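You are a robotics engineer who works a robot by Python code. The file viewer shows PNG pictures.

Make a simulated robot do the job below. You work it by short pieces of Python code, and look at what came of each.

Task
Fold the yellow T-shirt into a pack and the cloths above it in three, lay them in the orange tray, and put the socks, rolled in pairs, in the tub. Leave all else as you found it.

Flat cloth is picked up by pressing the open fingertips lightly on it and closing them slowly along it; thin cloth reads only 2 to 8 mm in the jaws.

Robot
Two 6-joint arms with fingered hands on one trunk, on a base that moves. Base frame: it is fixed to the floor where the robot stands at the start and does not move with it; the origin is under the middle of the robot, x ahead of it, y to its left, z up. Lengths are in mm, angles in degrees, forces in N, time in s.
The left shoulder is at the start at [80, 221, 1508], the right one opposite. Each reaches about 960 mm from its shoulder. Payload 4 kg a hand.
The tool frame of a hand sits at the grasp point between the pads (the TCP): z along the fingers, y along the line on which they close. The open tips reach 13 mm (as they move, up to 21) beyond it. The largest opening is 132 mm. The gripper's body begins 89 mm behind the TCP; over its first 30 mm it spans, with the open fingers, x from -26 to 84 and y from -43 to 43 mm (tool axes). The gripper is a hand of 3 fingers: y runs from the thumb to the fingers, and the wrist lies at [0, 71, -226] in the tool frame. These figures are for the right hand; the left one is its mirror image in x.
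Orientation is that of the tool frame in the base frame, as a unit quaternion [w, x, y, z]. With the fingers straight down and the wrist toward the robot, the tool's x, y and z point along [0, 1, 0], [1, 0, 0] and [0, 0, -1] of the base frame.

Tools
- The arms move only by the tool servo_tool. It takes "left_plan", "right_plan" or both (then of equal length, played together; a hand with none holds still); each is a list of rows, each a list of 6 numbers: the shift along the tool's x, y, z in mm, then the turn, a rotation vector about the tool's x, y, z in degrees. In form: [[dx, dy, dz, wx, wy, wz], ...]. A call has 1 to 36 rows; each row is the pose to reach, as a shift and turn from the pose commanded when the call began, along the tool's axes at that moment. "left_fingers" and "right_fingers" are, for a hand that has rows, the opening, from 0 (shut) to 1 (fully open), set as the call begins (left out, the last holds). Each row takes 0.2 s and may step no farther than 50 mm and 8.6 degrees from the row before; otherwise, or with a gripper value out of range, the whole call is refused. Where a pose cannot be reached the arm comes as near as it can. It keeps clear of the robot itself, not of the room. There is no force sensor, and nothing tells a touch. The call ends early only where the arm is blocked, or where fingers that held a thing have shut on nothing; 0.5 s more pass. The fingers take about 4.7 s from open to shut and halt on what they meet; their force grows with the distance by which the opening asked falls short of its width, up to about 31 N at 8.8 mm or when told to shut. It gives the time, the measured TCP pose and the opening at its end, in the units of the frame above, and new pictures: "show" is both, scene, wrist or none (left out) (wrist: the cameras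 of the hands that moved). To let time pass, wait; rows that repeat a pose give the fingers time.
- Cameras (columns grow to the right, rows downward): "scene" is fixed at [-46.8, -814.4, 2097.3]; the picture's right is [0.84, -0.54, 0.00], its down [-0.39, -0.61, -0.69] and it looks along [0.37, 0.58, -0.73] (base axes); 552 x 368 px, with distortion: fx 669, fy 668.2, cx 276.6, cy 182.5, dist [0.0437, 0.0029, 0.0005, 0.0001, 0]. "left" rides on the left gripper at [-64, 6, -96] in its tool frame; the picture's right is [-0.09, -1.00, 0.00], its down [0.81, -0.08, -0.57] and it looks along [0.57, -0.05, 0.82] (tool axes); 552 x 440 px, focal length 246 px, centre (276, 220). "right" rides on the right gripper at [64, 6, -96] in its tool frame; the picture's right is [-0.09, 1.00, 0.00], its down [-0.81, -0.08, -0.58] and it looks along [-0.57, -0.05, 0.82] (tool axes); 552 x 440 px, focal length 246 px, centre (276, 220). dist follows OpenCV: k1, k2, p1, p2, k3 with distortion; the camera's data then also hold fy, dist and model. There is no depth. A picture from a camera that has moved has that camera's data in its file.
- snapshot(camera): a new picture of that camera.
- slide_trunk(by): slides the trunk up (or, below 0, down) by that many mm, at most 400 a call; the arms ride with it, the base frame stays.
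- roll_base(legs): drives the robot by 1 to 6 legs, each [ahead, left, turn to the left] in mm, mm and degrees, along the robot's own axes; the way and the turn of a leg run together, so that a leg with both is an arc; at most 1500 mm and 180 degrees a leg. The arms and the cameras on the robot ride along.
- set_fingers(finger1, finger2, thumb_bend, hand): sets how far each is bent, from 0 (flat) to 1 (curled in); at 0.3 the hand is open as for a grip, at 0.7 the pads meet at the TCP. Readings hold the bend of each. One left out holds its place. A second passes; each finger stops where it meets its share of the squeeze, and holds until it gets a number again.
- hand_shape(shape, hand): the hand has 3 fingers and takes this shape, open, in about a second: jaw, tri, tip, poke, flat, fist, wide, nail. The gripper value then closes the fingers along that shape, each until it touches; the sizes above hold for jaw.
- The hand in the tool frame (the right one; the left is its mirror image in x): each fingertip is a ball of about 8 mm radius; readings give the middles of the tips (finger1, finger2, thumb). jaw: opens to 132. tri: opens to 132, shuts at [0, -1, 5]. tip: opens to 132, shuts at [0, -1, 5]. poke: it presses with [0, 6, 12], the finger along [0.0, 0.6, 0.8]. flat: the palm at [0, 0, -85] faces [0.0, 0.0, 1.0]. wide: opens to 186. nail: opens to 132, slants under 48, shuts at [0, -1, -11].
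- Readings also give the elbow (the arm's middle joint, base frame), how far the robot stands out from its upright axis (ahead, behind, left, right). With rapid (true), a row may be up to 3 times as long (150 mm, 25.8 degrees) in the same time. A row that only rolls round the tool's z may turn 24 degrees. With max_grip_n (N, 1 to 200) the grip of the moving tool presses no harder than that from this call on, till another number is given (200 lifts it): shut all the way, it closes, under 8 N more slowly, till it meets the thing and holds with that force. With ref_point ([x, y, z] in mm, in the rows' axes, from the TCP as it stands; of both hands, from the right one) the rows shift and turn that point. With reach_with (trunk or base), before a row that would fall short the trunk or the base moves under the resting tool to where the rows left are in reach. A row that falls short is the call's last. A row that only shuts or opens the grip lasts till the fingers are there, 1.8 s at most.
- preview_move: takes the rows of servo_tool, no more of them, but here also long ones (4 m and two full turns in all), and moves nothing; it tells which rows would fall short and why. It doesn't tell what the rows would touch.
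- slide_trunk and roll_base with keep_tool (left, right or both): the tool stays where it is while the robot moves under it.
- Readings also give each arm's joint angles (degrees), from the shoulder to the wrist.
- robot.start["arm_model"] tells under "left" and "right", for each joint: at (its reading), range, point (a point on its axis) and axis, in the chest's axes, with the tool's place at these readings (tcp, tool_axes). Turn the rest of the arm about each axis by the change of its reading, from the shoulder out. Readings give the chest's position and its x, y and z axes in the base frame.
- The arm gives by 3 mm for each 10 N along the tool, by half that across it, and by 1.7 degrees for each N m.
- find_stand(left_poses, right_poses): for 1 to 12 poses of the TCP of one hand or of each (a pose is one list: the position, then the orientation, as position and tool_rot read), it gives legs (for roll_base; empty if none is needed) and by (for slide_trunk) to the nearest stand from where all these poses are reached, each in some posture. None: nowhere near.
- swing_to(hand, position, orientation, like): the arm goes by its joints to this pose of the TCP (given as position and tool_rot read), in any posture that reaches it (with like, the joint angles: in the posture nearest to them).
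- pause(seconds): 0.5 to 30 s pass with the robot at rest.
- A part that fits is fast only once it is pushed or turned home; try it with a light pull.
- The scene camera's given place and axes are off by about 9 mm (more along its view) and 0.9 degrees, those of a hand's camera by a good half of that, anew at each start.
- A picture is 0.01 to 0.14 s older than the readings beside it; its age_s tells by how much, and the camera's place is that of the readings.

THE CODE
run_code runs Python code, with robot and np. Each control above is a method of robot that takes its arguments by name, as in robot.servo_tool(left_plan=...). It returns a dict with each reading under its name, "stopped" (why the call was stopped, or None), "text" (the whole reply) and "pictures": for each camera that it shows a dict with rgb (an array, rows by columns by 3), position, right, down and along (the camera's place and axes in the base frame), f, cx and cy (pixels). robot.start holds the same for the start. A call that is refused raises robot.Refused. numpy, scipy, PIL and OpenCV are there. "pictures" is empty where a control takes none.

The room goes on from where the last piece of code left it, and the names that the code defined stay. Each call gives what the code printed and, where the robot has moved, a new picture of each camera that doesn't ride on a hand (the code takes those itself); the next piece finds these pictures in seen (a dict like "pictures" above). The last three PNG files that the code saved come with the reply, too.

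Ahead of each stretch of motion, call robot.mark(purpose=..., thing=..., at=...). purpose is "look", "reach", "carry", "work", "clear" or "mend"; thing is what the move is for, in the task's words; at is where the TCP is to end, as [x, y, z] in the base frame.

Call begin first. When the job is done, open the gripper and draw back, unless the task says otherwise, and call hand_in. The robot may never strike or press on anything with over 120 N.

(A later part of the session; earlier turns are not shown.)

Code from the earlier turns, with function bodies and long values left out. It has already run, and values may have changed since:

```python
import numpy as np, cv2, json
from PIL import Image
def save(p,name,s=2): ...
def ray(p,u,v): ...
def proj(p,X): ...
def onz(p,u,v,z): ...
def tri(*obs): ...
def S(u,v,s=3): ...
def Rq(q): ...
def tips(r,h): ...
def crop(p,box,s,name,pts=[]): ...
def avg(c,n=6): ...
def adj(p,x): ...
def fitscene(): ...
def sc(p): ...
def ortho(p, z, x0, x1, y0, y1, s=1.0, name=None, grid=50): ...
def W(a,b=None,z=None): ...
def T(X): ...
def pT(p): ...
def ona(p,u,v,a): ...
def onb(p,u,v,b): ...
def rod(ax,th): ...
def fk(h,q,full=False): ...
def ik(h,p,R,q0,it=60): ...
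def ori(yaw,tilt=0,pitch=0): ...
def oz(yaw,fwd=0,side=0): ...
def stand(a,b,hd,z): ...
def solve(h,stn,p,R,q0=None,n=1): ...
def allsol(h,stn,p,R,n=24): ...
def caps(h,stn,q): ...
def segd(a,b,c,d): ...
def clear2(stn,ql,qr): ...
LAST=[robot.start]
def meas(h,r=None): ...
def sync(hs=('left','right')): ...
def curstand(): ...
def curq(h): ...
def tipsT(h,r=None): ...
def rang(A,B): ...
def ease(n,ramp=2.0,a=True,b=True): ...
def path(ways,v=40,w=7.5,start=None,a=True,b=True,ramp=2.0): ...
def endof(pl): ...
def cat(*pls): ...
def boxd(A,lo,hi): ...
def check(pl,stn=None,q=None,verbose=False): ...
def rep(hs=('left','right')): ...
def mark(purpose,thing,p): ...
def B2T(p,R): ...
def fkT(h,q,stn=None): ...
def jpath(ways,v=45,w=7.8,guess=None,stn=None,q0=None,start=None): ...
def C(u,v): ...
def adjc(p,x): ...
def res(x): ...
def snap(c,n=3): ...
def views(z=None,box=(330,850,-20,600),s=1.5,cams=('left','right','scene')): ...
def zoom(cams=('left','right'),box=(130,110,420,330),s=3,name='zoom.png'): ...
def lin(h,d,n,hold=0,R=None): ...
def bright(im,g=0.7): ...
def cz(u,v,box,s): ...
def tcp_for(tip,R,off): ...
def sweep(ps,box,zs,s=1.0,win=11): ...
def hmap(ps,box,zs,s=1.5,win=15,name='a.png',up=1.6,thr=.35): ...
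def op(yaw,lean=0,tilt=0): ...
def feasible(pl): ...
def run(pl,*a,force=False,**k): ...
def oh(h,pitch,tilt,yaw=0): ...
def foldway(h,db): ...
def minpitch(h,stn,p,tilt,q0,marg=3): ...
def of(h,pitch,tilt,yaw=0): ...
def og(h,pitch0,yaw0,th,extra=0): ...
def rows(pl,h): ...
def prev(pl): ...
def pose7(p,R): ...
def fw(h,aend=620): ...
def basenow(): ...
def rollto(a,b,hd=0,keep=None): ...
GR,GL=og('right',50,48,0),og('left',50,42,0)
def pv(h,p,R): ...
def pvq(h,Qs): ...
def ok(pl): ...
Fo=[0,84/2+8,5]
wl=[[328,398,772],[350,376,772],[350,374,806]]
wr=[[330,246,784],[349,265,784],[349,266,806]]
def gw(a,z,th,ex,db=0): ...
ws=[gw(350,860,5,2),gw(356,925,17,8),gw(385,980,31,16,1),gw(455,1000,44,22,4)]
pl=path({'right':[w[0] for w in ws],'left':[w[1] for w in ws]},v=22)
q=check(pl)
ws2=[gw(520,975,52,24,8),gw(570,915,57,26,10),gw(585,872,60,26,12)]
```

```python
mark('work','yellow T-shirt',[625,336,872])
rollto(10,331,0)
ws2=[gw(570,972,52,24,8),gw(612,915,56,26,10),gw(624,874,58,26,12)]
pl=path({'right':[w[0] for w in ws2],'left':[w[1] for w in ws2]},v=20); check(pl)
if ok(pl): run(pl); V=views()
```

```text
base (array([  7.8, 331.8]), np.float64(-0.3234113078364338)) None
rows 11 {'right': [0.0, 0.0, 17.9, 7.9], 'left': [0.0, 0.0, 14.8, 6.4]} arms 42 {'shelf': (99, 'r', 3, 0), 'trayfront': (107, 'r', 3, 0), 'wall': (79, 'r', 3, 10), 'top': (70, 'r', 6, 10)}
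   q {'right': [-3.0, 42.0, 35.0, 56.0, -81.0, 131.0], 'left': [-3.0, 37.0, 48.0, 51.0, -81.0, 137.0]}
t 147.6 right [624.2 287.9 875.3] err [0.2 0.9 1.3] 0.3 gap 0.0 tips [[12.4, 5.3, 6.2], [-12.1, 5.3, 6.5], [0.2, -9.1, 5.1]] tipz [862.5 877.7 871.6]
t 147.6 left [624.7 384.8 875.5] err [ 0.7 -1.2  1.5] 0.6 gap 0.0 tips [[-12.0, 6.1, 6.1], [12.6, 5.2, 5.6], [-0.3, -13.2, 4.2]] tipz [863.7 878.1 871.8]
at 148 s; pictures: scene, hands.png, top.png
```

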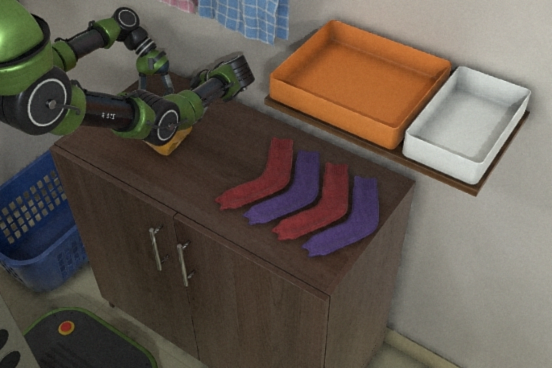

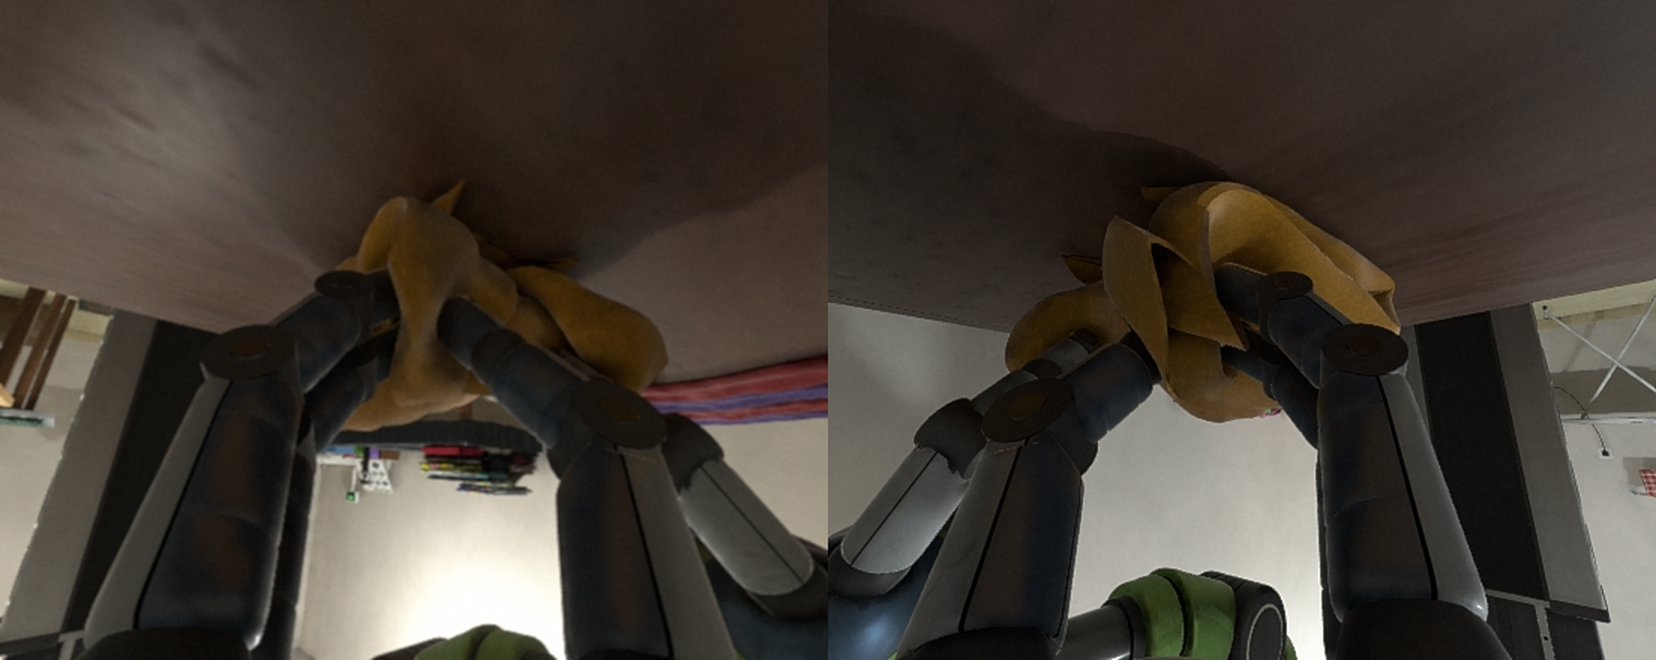

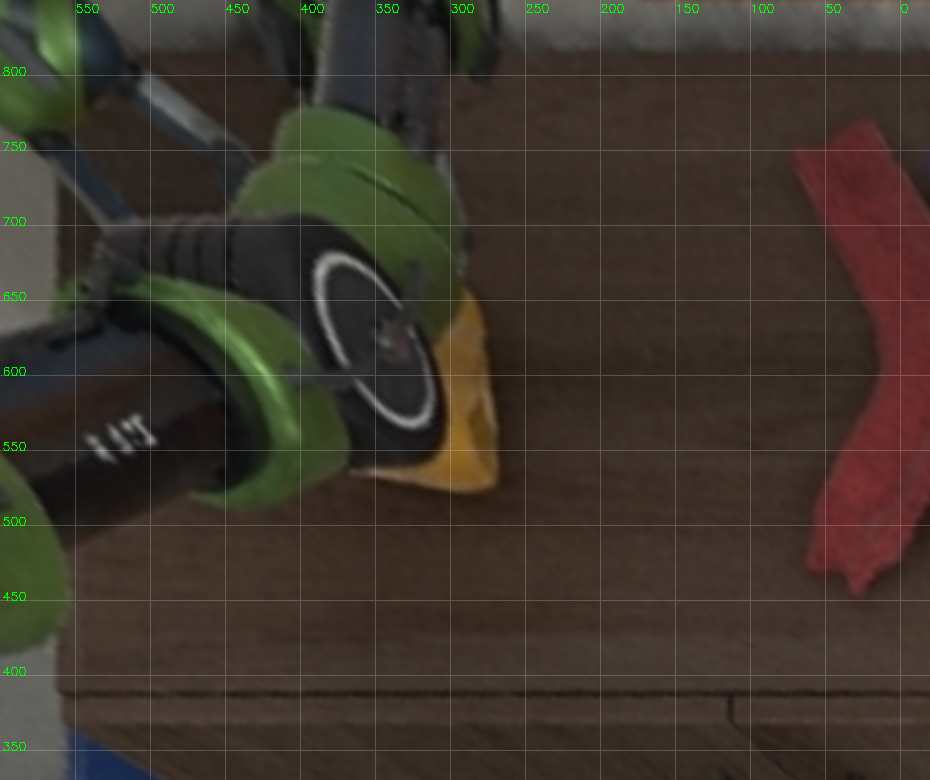

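```python
L,Rr_=V['left'],V['right']
print(tri((L,*C(465,180)),(Rr_,*C(1063,257))),tri((L,*C(578,262)),(Rr_,*C(1142,188))))
print([onb(Rr_,*C(*uv),275) for uv in[(1392,280),(1395,320),(1230,182),(1300,210),(1350,245),(1220,422),(1115,215)]])
Image.fromarray(bright(np.hstack([crop(L,(190,100,460,300),3,'a.png'),crop(Rr_,(110,100,400,300),3,'a.png')]),.55)).save('a.png')
```

```text
(array([639.5, 381.1, 823.2]), [0.2, 0.2]) (array([645.3, 306.9, 824.1]), [0.6, 0.6])
[array([472.1, 275. , 812.3]), array([477.4, 275. , 841.4]), array([634.3, 275. , 830.7]), array([589.5, 275. , 818.5]), array([538.4, 275. , 813.9]), array([639. , 275. , 906.3]), array([673.1, 275. , 862.1])]
at 148 s; pictures: a.png
```

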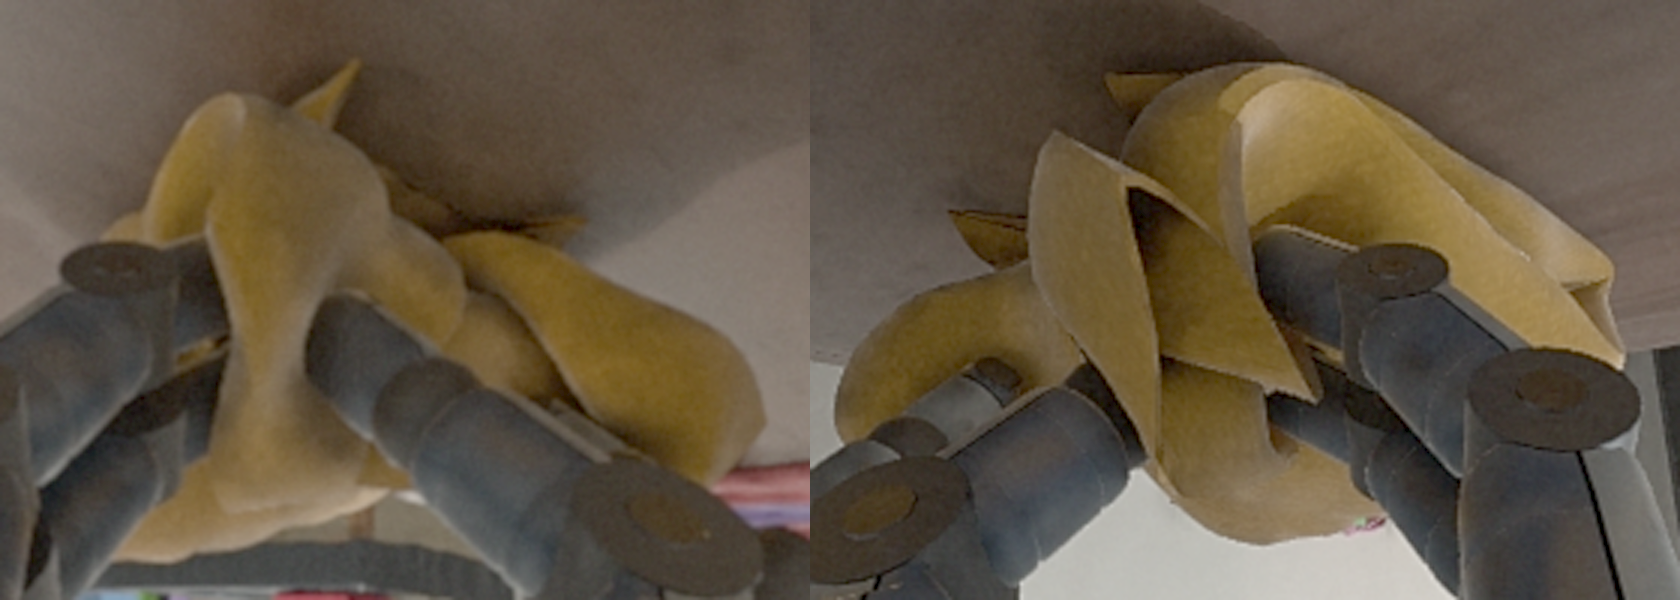

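```python
def two(ws,**k): return path({'right':[w[0] for w in ws],'left':[w[1] for w in ws]},**k)
pl=two([gw(648,860,52,26,12)],v=10); q=check(pl)
def gw2(a,z,th,ex,db,sp): 
    (pr,R1),(pl_,R2)=gw(a,z,th,ex,db); return (np.array(pr)-[0,sp,0],R1),(np.array(pl_)+[0,sp,0],R2)
pl2=two([gw2(656,860,48,26,12,0),gw2(690,866,38,26,12,2)],v=7,w=3,start=endof(pl),b=False)
pl3=path({'right':[gw2(688,905,32,30,12,14)[0],([590,235,985],oz(-92,28))],'left':[gw2(688,905,32,30,12,14)[1],([590,440,985],oz(92,28))]},v=[22,36],start=endof(pl2),a=False)
check(cat(pl2,pl3),q=q)
if ok(cat(pl,pl2,pl3)):
    mark('work','yellow T-shirt',pl['right'][-1][0]); run(pl)
    mark('clear','yellow T-shirt',pl3['right'][-1][0]); run(cat(pl2,pl3),fl=40/132,fr=40/132); V=views()
    Image.fromarray(bright(np.hstack([ortho(V[c],840,440,740,220,460,2.2) for c in('left','right','scene')]))).save('c.png')
```

```text
rows 5 {'right': [0.0, 0.0, 19.1, 4.6], 'left': [0.0, 0.0, 34.2, 2.6]} arms 42 {'shelf': (118, 'r', 1, 4), 'trayfront': (132, 'r', 1, 4), 'wall': (68, 'r', 3, 4), 'top': (61, 'r', 6, 4)}
   q {'right': [-3.0, 48.0, 21.0, 61.0, -75.0, 118.0], 'left': [-2.0, 39.0, 42.0, 55.0, -76.0, 129.0]}
rows 21 {'right': [3.5, 0.2, 10.4, 10.3], 'left': [0.0, 0.0, 24.5, 6.9]} arms 44 {'shelf': (82, 'r', 3, 13), 'trayfront': (110, 'r', 2, 13), 'wall': (41, 'r', 6, 7), 'top': (62, 'r', 6, 0)}
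   q {'right': [-8.0, 7.0, 114.0, 36.0, -87.0, 99.0], 'left': [-5.0, 6.0, 115.0, 37.0, -88.0, 97.0]}
PREVIEW right hand would fall short: row 12 (row 12: the arm is stretched; short by 7.0 mm and 1.0 degrees; another posture of the arm reaches the last pose; with reach_with the robot looks for a place from which the rows are in reach)
left fingertips at the last pose, as now bent (base frame): [[374.0, 650.0, 986.0], [356.0, 640.0, 975.0], [372.0, 628.0, 981.0]]
right fingertips at the last pose, as now bent (base frame): [[461.0, 451.0, 986.0], [441.0, 443.0, 975.0], [445.0, 461.0, 981.0]]
at 148 s; pictures: scene
```

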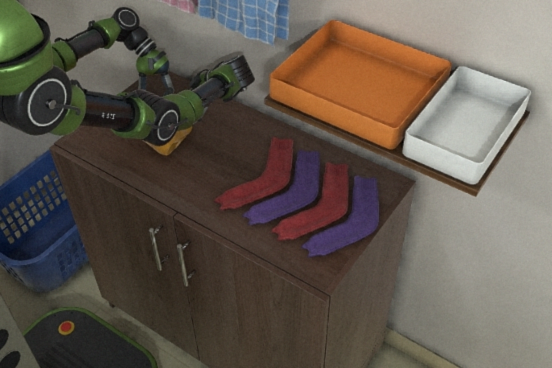

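```python
pl=two([gw(646,860,50,26,12)],v=10)
pl2=two([gw2(654,860,45,25,12,0),gw2(686,866,31,24,12,2)],v=7,w=3,start=endof(pl),b=False)
pl3=path({'right':[gw2(682,905,27,28,12,14)[0],([585,235,985],oz(-92,28))],'left':[gw2(682,905,27,28,12,14)[1],([585,440,985],oz(92,28))]},v=[22,36],start=endof(pl2),a=False)
check(cat(pl,pl2,pl3))
if ok(cat(pl,pl2,pl3)):
    mark('work','yellow T-shirt',pl['right'][-1][0]); run(pl)
    mark('clear','yellow T-shirt',pl3['right'][-1][0]); run(cat(pl2,pl3),fl=40/132,fr=40/132); V=views()
    Image.fromarray(bright(np.hstack([ortho(V[c],840,440,740,220,460,2.2) for c in('left','right','scene')]))).save('c.png')
```

```text
rows 25 {'right': [0.0, 0.0, 25.0, 7.4], 'left': [0.0, 0.0, 25.3, 6.5]} arms 42 {'shelf': (79, 'r', 3, 17), 'trayfront': (105, 'r', 3, 19), 'wall': (54, 'r', 6, 11), 'top': (63, 'r', 6, 3)}
   q {'right': [-9.0, 6.0, 115.0, 35.0, -87.0, 99.0], 'left': [-6.0, 6.0, 116.0, 37.0, -88.0, 97.0]}
t 149.2 right [647.8 288.5 861. ] err [1.8 1.5 1. ] 0.3 gap 0.0 tips [[12.4, 5.3, 6.2], [-12.1, 5.3, 6.5], [0.2, -9.1, 5.1]] tipz [848.1 861.8 858.2]
t 149.2 left [647.3 385.1 861.3] err [ 1.3 -0.9  1.3] 0.3 gap 0.0 tips [[-12.0, 6.1, 6.1], [12.2, 3.2, 5.7], [-0.3, -13.2, 4.2]] tipz [849.2 862.3 859.2]
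t 154.9 right [583.9 235.  985.2] err [-1.1 -0.   0.2] 0.3 gap 40.6 tips [[12.4, 28.8, 5.1], [-12.1, 28.1, 5.3], [-0.1, -28.3, 3.6]] tipz [986.  974.4 982.4]
t 154.9 left [583.9 440.  985.3] err [-1.1  0.   0.3] 0.2 gap 39.0 tips [[-12.1, 28.2, 4.8], [12.4, 27.8, 5.0], [-0.5, -29.6, 3.4]] tipz [986.3 974.7 982.9]
at 155 s; pictures: scene, hands.png, top.png, c.png
```

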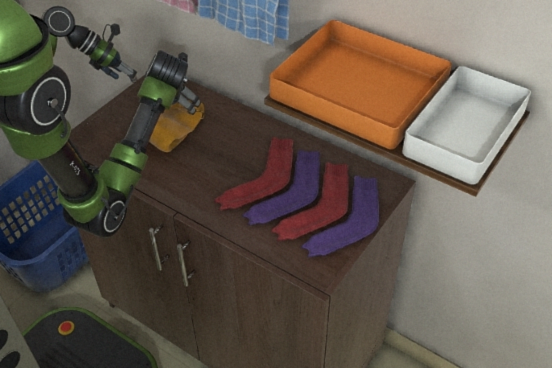

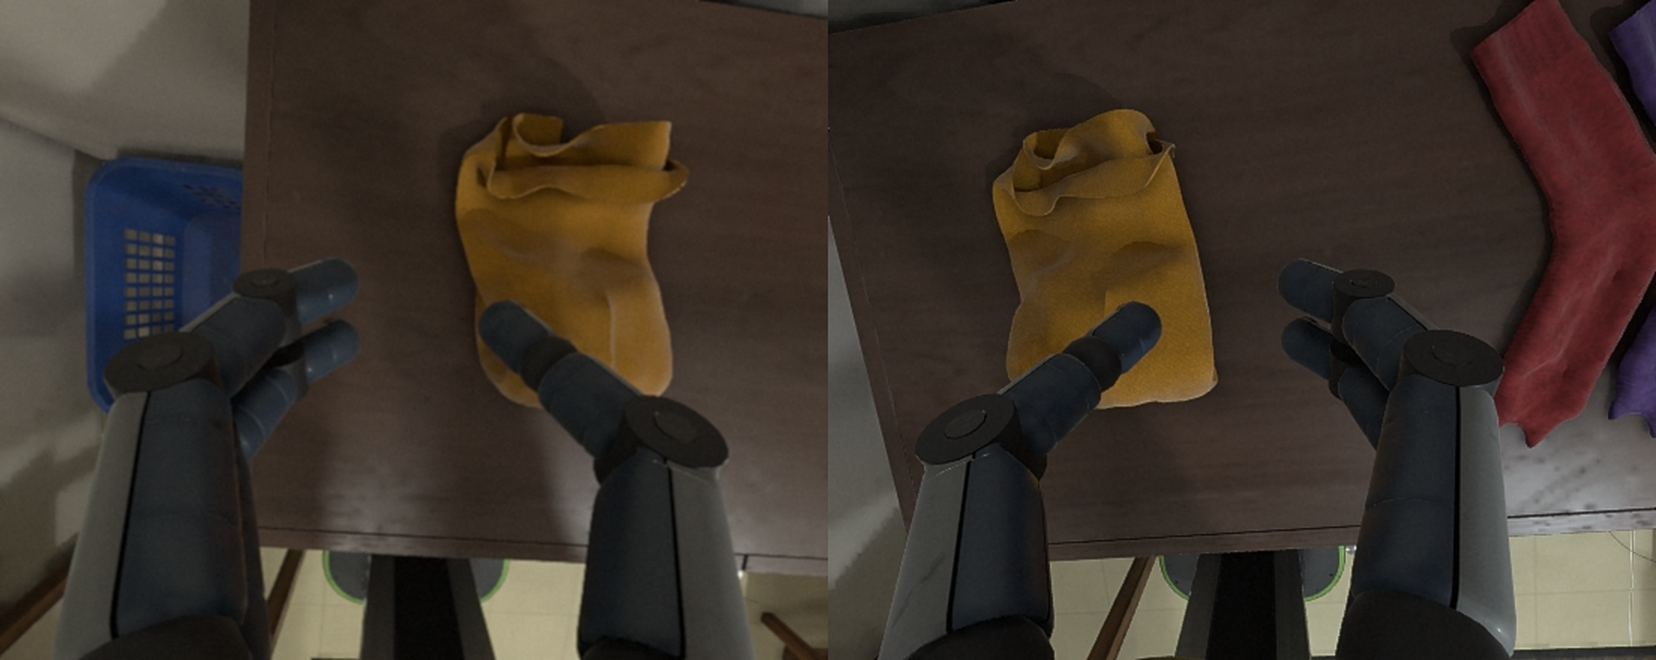

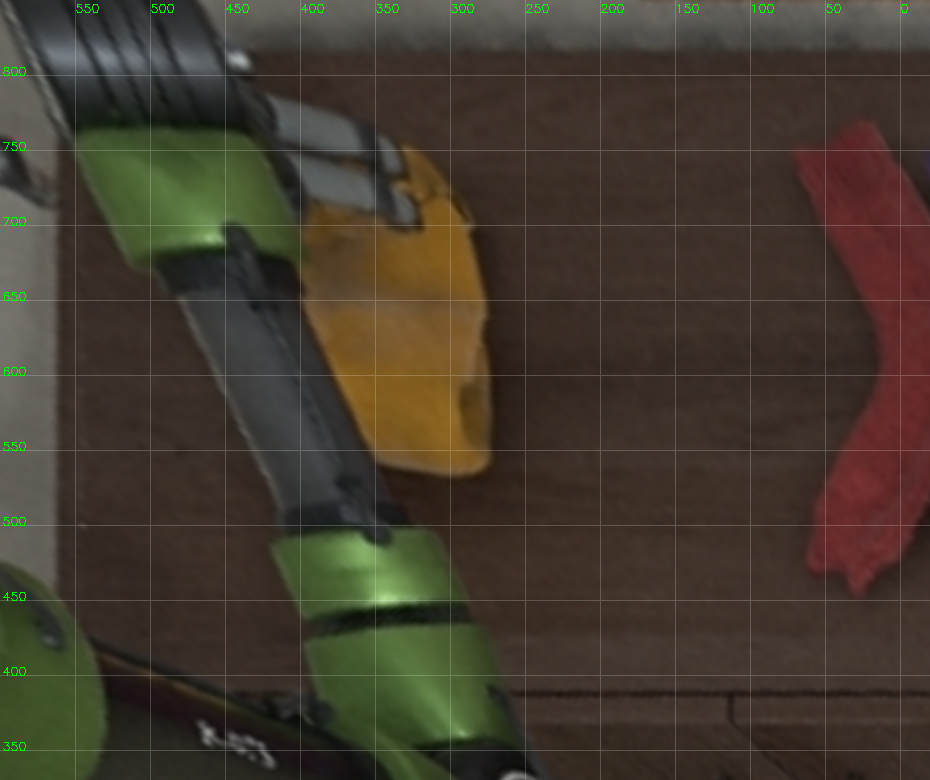

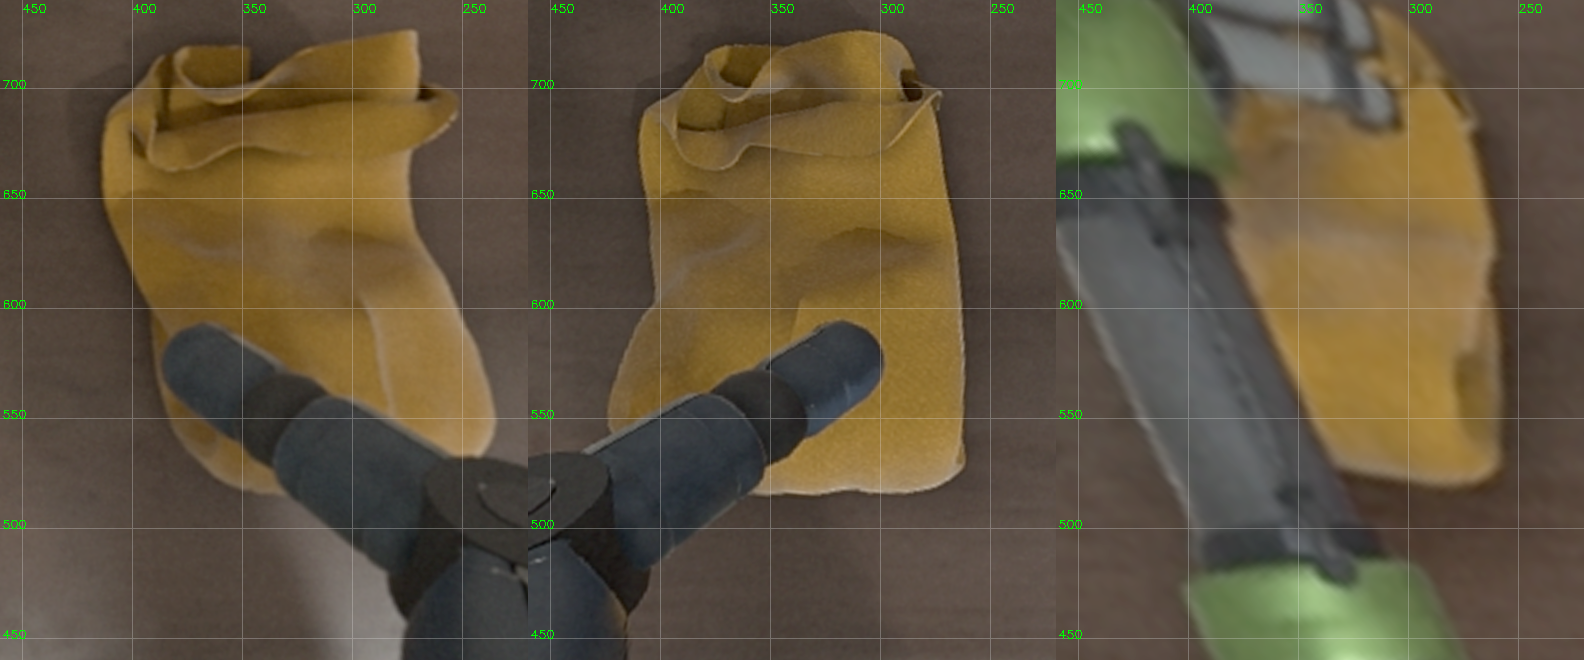

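```python
L,Rr_=V['left'],V['right']
print(tri((L,*C(490,193)),(Rr_,*C(1032,215))),tri((L,*C(670,122)),(Rr_,*C(1135,112))),tri((L,*C(688,172)),(Rr_,*C(1174,146))),tri((L,*C(516,115)),(Rr_,*C(1026,135))))
Z=hmap([L,Rr_],(490,740,240,430),np.arange(816,900,1.5),s=1.5,win=18,up=2.2,thr=.3)
Image.fromarray(bright(crop(V['scene'],(120,80,230,170),8,'b.png'))).save('b.png')
```

```text
(array([666.7, 388.1, 830.5]), [0.5, 0.5]) (array([712.1, 289.2, 865.5]), [1.3, 1.3]) (array([688.2, 268. , 861.6]), [1.0, 1.0]) (array([719.1, 378.3, 836.7]), [0.5, 0.5])
at 155 s; pictures: a.png, b.png
```

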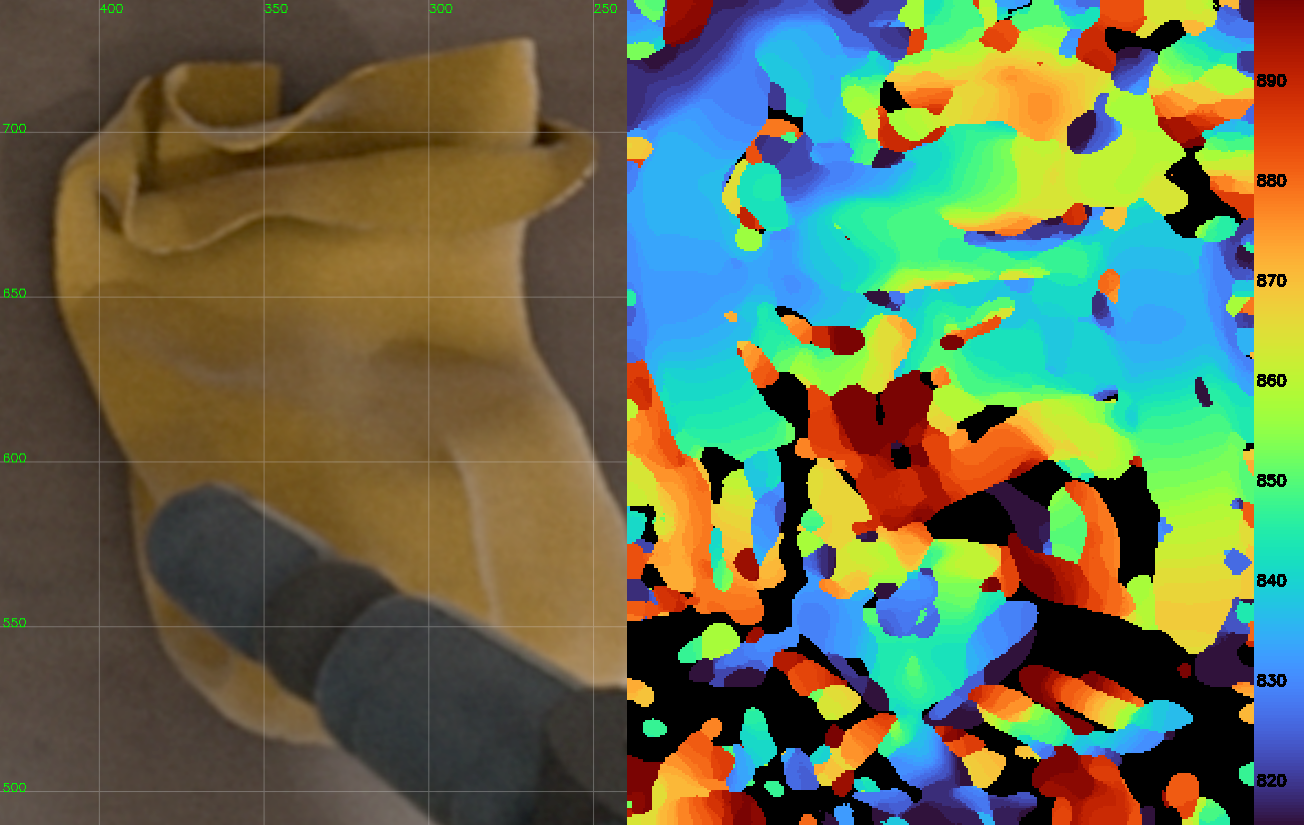

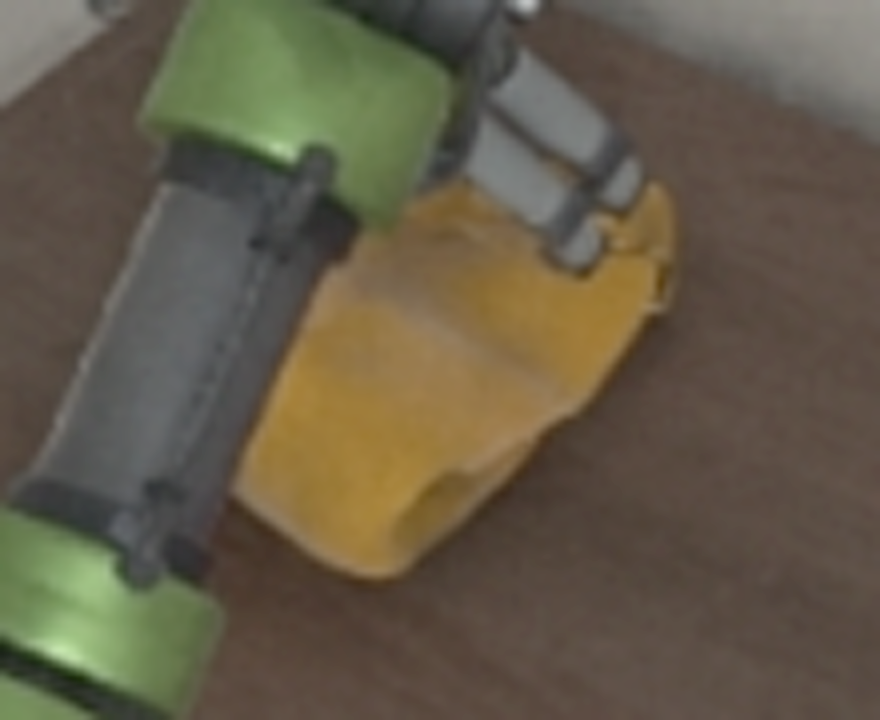

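```python
stn=curstand()
for pit in(10,20,30):
  for yaw in(0,20): print(pit,yaw,*solve('right',stn,[550,335,858],oh('right',pit,0,yaw),[-20,20,70,0,-100,0]))
RG=oh('right',22,0,4)
pl=jpath({'right':[([548,330,915],RG)],'left':[([480,470,1130],oh('left',108,30))]},guess={'right':[-20,20,70,0,-100,0],'left':[0,0,110,0,-10,0]})
check(pl); print(ok(pl))
for i in range(0,len(pl['left']),3): print(pl['left'][i][0],pl['right'][i][0])
```

```text
10 0 [ -24.9   25.9   71.8   14.7 -115.    30.3] 38.42811744596447 9.494222616161935
10 20 [ -26.1   26.3   71.5    3.7 -115.     7.4] 52.40008645603331 12.716558619565994
20 0 [ -27.    19.6   81.2   10.1 -115.    30.3] 14.059891099090734 3.473833904556546
20 20 [ -26.6   19.4   81.6    2.6 -115.     7.4] 24.489202494321407 5.943148808522186
30 0 [ -29.3   13.8   88.5    5.2 -111.    30.6] 0.004299907022325919 0.0003208888857028906
30 20 [ -27.2   12.9   89.7    1.3 -112.6    7.4] 0.00013755786614852385 4.235989002584699e-06
unreached right 0 52 13 [ -26.8   19.2   92.2    8.7 -115.    27. ]
rows 19 {'right': [52.3, 12.9, 0.0, 4.2], 'left': [0.0, 0.0, 8.9, 8.6]} arms 62 {'shelf': (154, 'r', 3, 0), 'trayfront': (164, 'r', 3, 0), 'wall': (193, 'r', 5, 11), 'top': (161, 'r', 4, 18)}
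   q {'right': [-27.0, 19.0, 92.0, 9.0, -115.0, 27.0], 'left': [11.0, -29.0, 138.0, 40.0, -55.0, -52.0]}
PREVIEW right hand would fall short: row 19 (row 19: joint 5 at its end (1 is at the shoulder); short by 50.0 mm and 14.0 degrees; the last pose is in reach with the trunk moved by 100.0 mm; with reach_with the robot looks for a place from which the rows are in reach)
left fingertips at the last pose, as now bent (base frame): [[247.0, 606.0, 1157.0], [250.0, 630.0, 1160.0], [264.0, 625.0, 1104.0]]
right fingertips at the last pose, as now bent (base frame): [[389.0, 545.0, 921.0], [400.0, 523.0, 921.0]
False
[587.4 443.4 986.1] [586.5 236.1 983.3]
[ 598.7  464.  1002.1] [596.8 246.6 972.5]
[ 596.7  478.7 1030.7] [604.8 262.6 963.1]
[ 579.6  485.6 1064.5] [609.1 283.2 954.5]
[ 549.6  484.7 1096.2] [608.4 307.2 945.8]
[ 511.2  477.6 1119.8] [601.7 333.1 936.9]
[ 480.  470. 1130.] [548. 330. 915.]
at 155 s; pictures: scene
```

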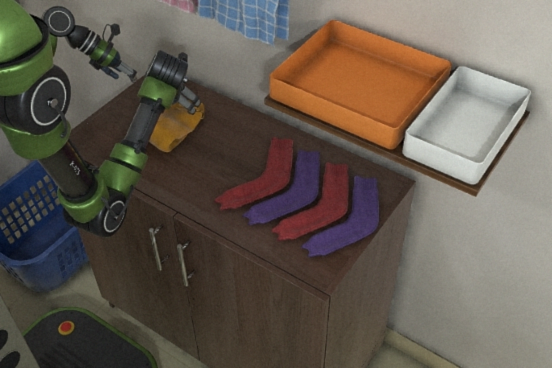

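```python
def trunk(by,keep=None):
    r=robot.slide_trunk(by=float(by),**({'keep_tool':keep} if keep else {})); LAST[0]=r; sync(); print('chest',r['chest position'][2],r['stopped'])
mark('reach','yellow T-shirt',[548,330,905])
trunk(120,'right')
stn=curstand()
for pit in(5,10,15,20): print(pit,*solve('right',stn,[550,335,858],oh('right',pit,0,0),[-20,20,70,0,-100,0]))
RG=oh('right',20,0,0)
pl=jpath({'right':[([548,332,905],RG)],'left':[([500,470,1140],oh('left',108,30))]},guess={'right':[-20,20,70,0,-100,0],'left':[0,0,110,0,-10,0]})
check(pl)
if ok(pl):
    run(pl,fr=64/132,fl=50/132); V=views()
```

```text
chest 1527.2 None
5 [ -24.2   37.2   30.9   13.7 -100.4   22.6] 0.015996388271255168 0.0004775302341409226
10 [ -25.    30.6   43.2   12.4 -101.2   24.3] 0.0001987542441814814 1.832076401980667e-05
15 [-26.   25.8  51.4  10.8 -99.9  25.6] 0.022669703686679026 0.0020362914812471077
20 [-27.   21.9  57.6   9.  -97.4  26.6] 0.008207942381138922 0.001105361533745507
rows 20 {'right': [0.0, 0.0, 8.4, 3.3], 'left': [0.0, 0.0, 27.7, 8.9]} arms 49 {'shelf': (155, 'r', 3, 0), 'trayfront': (165, 'r', 3, 0), 'wall': (196, 'l', 5, 5), 'top': (148, 'r', 4, 18)}
   q {'right': [-27.0, 19.0, 69.0, 9.0, -107.0, 28.0], 'left': [10.0, -27.0, 119.0, 51.0, -42.0, -67.0]}
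t 162.0 right [549.1 332.4 904.9] err [ 1.1  0.4 -0.1] 0.3 gap 63.4 tips [[11.0, 39.8, 5.3], [-12.0, 39.1, 5.1], [0.0, -41.5, 3.6]] tipz [913.7 913.7 887.2]
t 162.0 left [ 500.1  470.9 1140.5] err [0.1 0.9 0.5] 0.3 gap 49.0 tips [[-12.6, 32.5, 5.0], [12.2, 32.1, 5.0], [-0.8, -33.7, 2.8]] tipz [1170.9 1174.2 1109. ]
at 162 s; pictures: scene, hands.png, top.png
```

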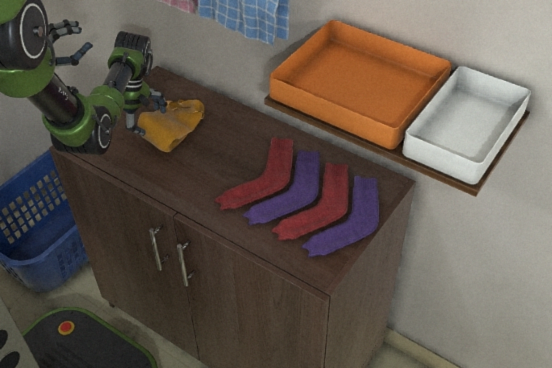

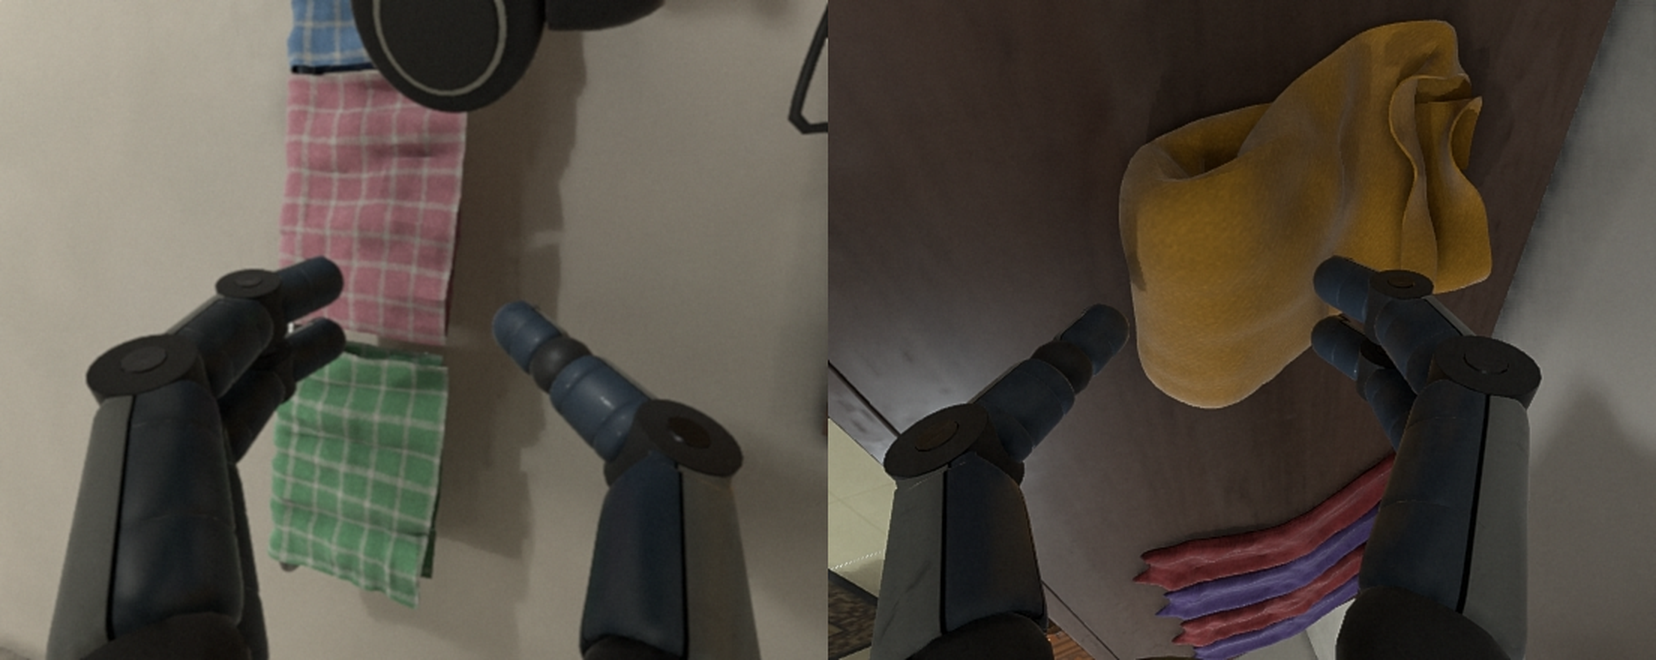

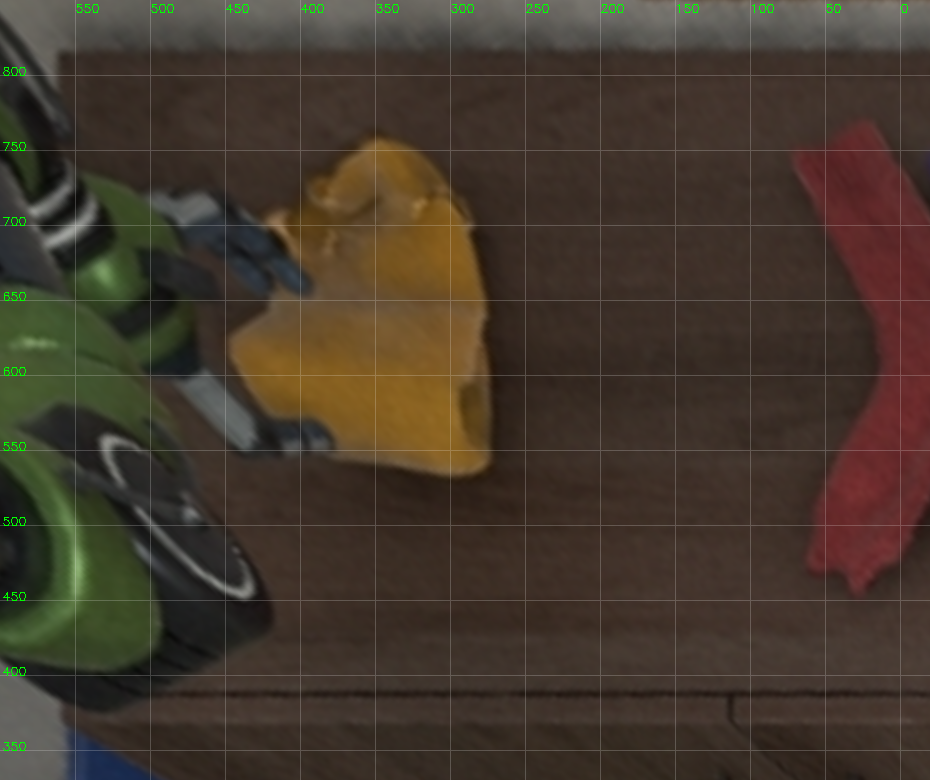

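```python
def wallview(p,a,b0,b1,z0,z1,s=1.5,grid=50):
    Y,Z=np.meshgrid(np.arange(b1,b0,-1/s),np.arange(z1,z0,-1/s)); Wp=np.stack([np.full(Y.size,a),Y.ravel(),Z.ravel()],1)
    uv=proj(p,Wp); uv[((Wp-p['position'])@p['along'])<=0]=-10
    im=cv2.remap(p['rgb'],uv[:,0].reshape(Y.shape).astype('f4'),uv[:,1].reshape(Y.shape).astype('f4'),cv2.INTER_CUBIC); ov=im.copy()
    for z in range(int(np.ceil(z0/grid))*grid,int(z1),grid): r=int((z1-z)*s); cv2.line(ov,(0,r),(im.shape[1],r),(255,255,255),1)
    for y in range(int(np.ceil(b0/grid))*grid,int(b1),grid): c=int((b1-y)*s); cv2.line(ov,(c,0),(c,im.shape[0]),(255,255,255),1)
    im=cv2.addWeighted(im,.8,ov,.2,0)
    for z in range(int(np.ceil(z0/grid))*grid,int(z1),grid): cv2.putText(im,str(z),(2,int((z1-z)*s)),0,.4,(0,0,255),1)
    for y in range(int(np.ceil(b0/grid))*grid,int(b1),grid): cv2.putText(im,str(y),(int((b1-y)*s),12),0,.4,(0,0,255),1)
    return im
L=snap('left',8); Sc=snap('scene',8); WL0=L
print(L['position'],L['along'])
Image.fromarray(np.vstack([wallview(L,740,-50,950,1050,1420,1.6),wallview(Sc,740,-50,950,1050,1300,1.6)])).save('a.png')
im=crop(L,(160,0,330,420),4,'b.png'); Image.fromarray(np.rot90(im,-1)).save('b.png')
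crop(Sc,(140,0,310,60),8,'c.png');
```

```text
[ 386.6  461.6 1111.4] [1.  0.1 0.3]
at 162 s; pictures: a.png, b.png, c.png
```

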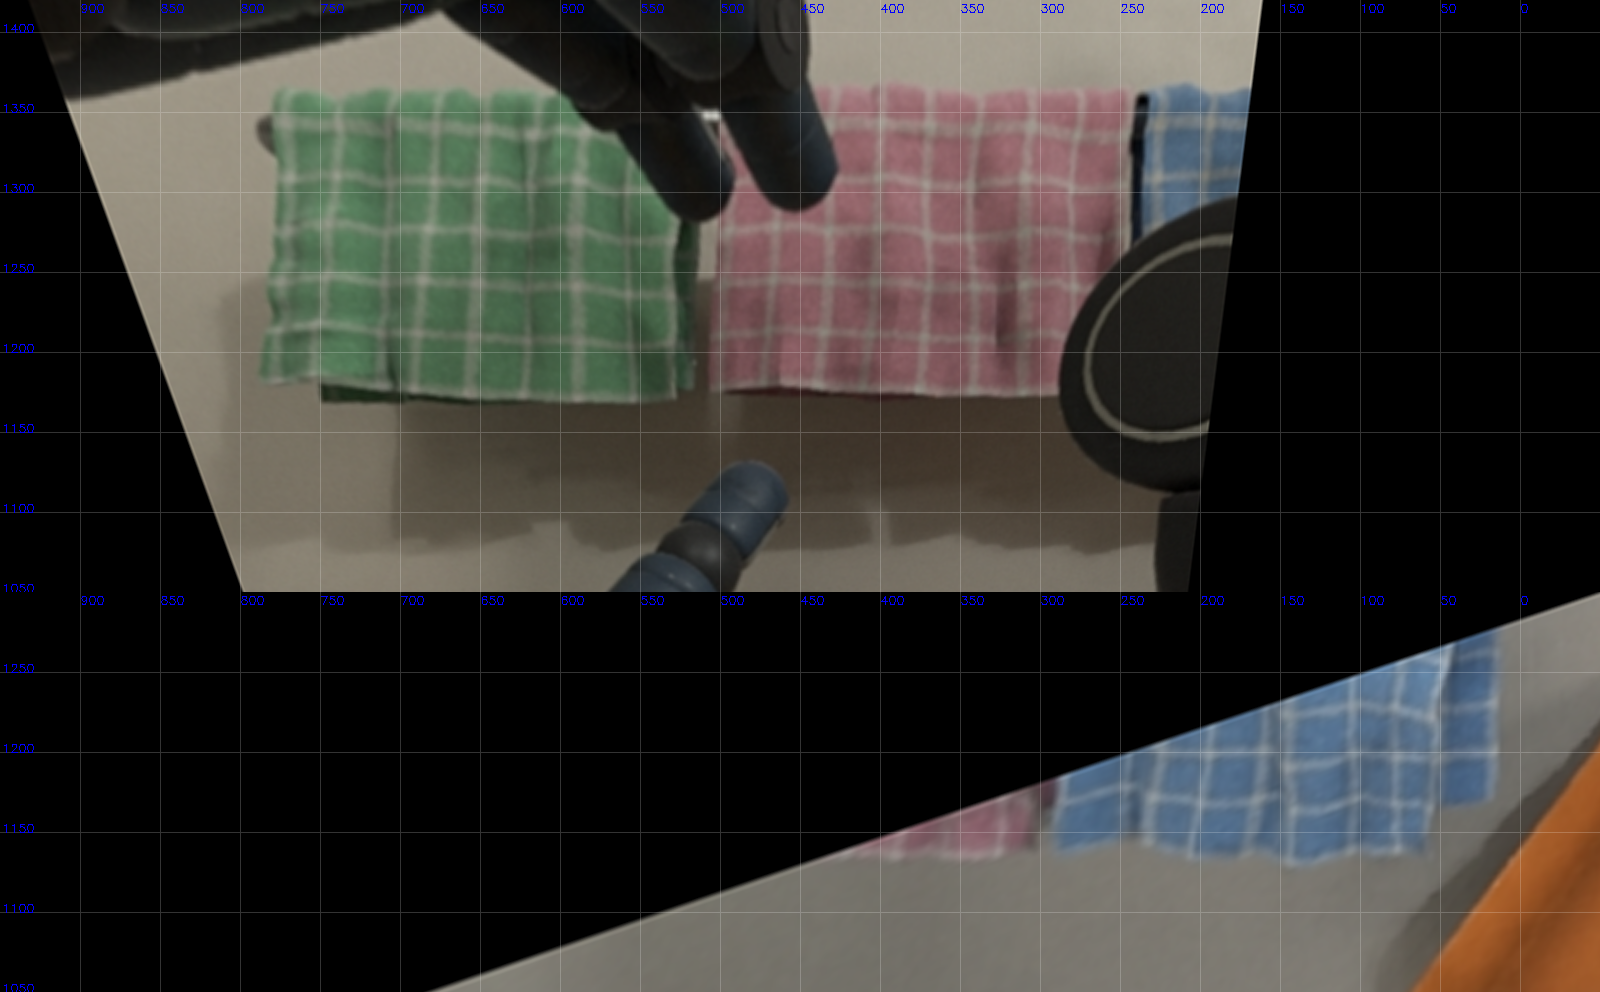

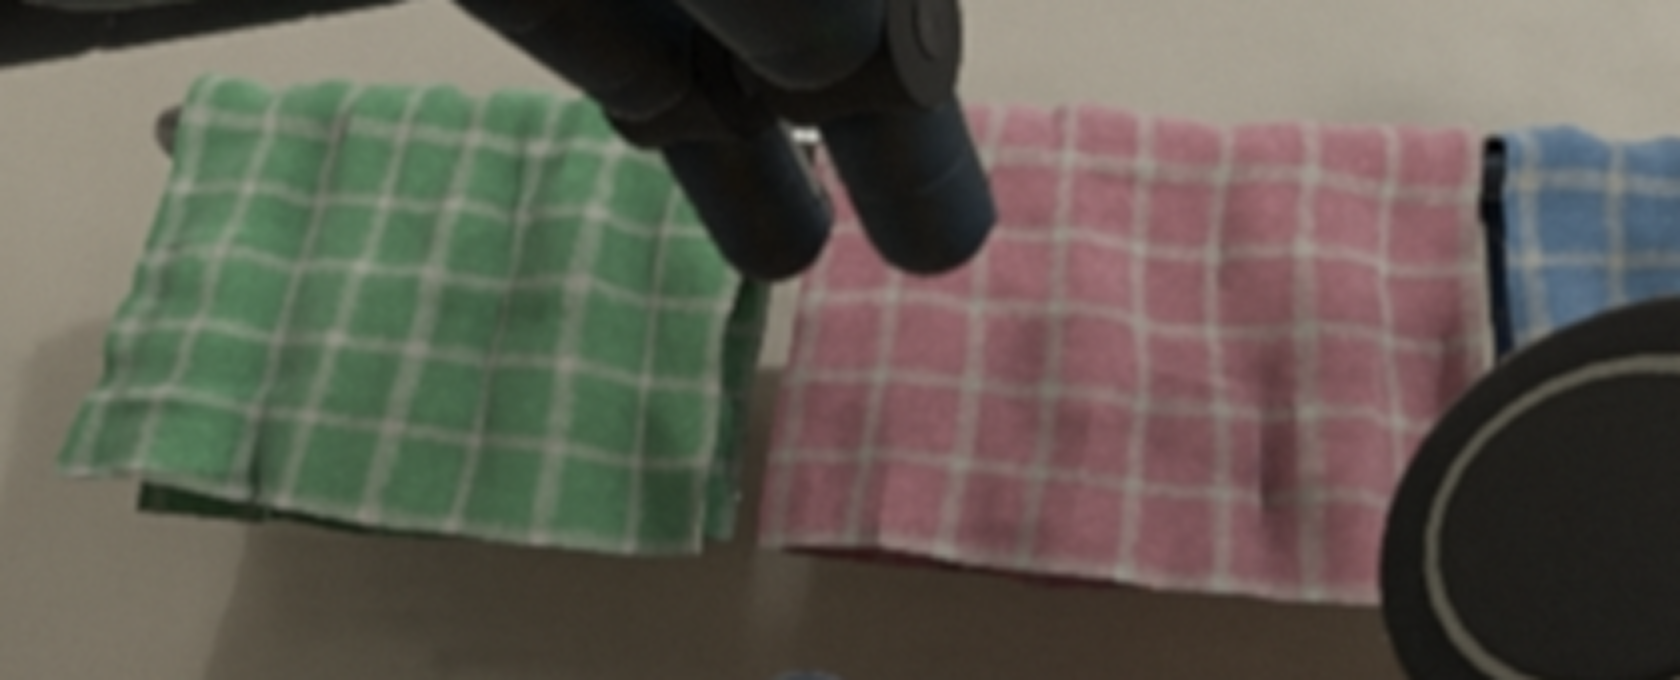

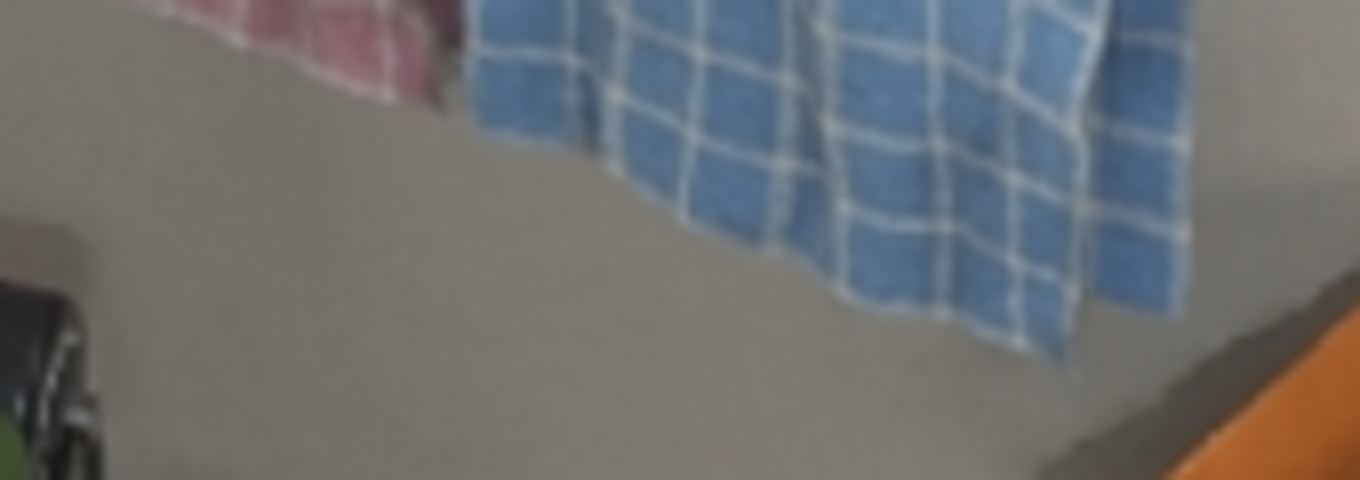

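```python
RG=oh('right',13,0,0); Fo=[0,40,5]
pl=path({'right':[(tcp_for([584,334,880],RG,Fo),RG),(tcp_for([582,334,856],RG,Fo),RG),(tcp_for([565,334,853],RG,Fo),RG),(tcp_for([510,332,852],RG,Fo),RG)]},v=[16,12,11,11])
check(pl)
if ok(pl):
    mark('work','yellow T-shirt',pl['right'][-1][0])
    run(pl); V=views(cams=('right','scene'))
```

```text
rows 12 {'right': [0.0, 0.0, 8.2, 7.1]} arms 51 {'shelf': (276, 'r', 1, 3), 'trayfront': (289, 'r', 1, 3), 'wall': (207, 'r', 3, 2), 'top': (95, 'r', 4, 11)}
   q {'right': [-29.0, 14.0, 68.0, 13.0, -105.0, 30.0]}
t 164.9 right [471.2 333.  848.6] err [1.3 1.  0.7] 0.5 gap 63.7 tips [[11.0, 39.8, 5.3], [-12.2, 38.8, 4.6], [0.0, -41.5, 3.6]] tipz [852.7 853.1 835.4]
at 165 s; pictures: scene, hands.png, top.png
```

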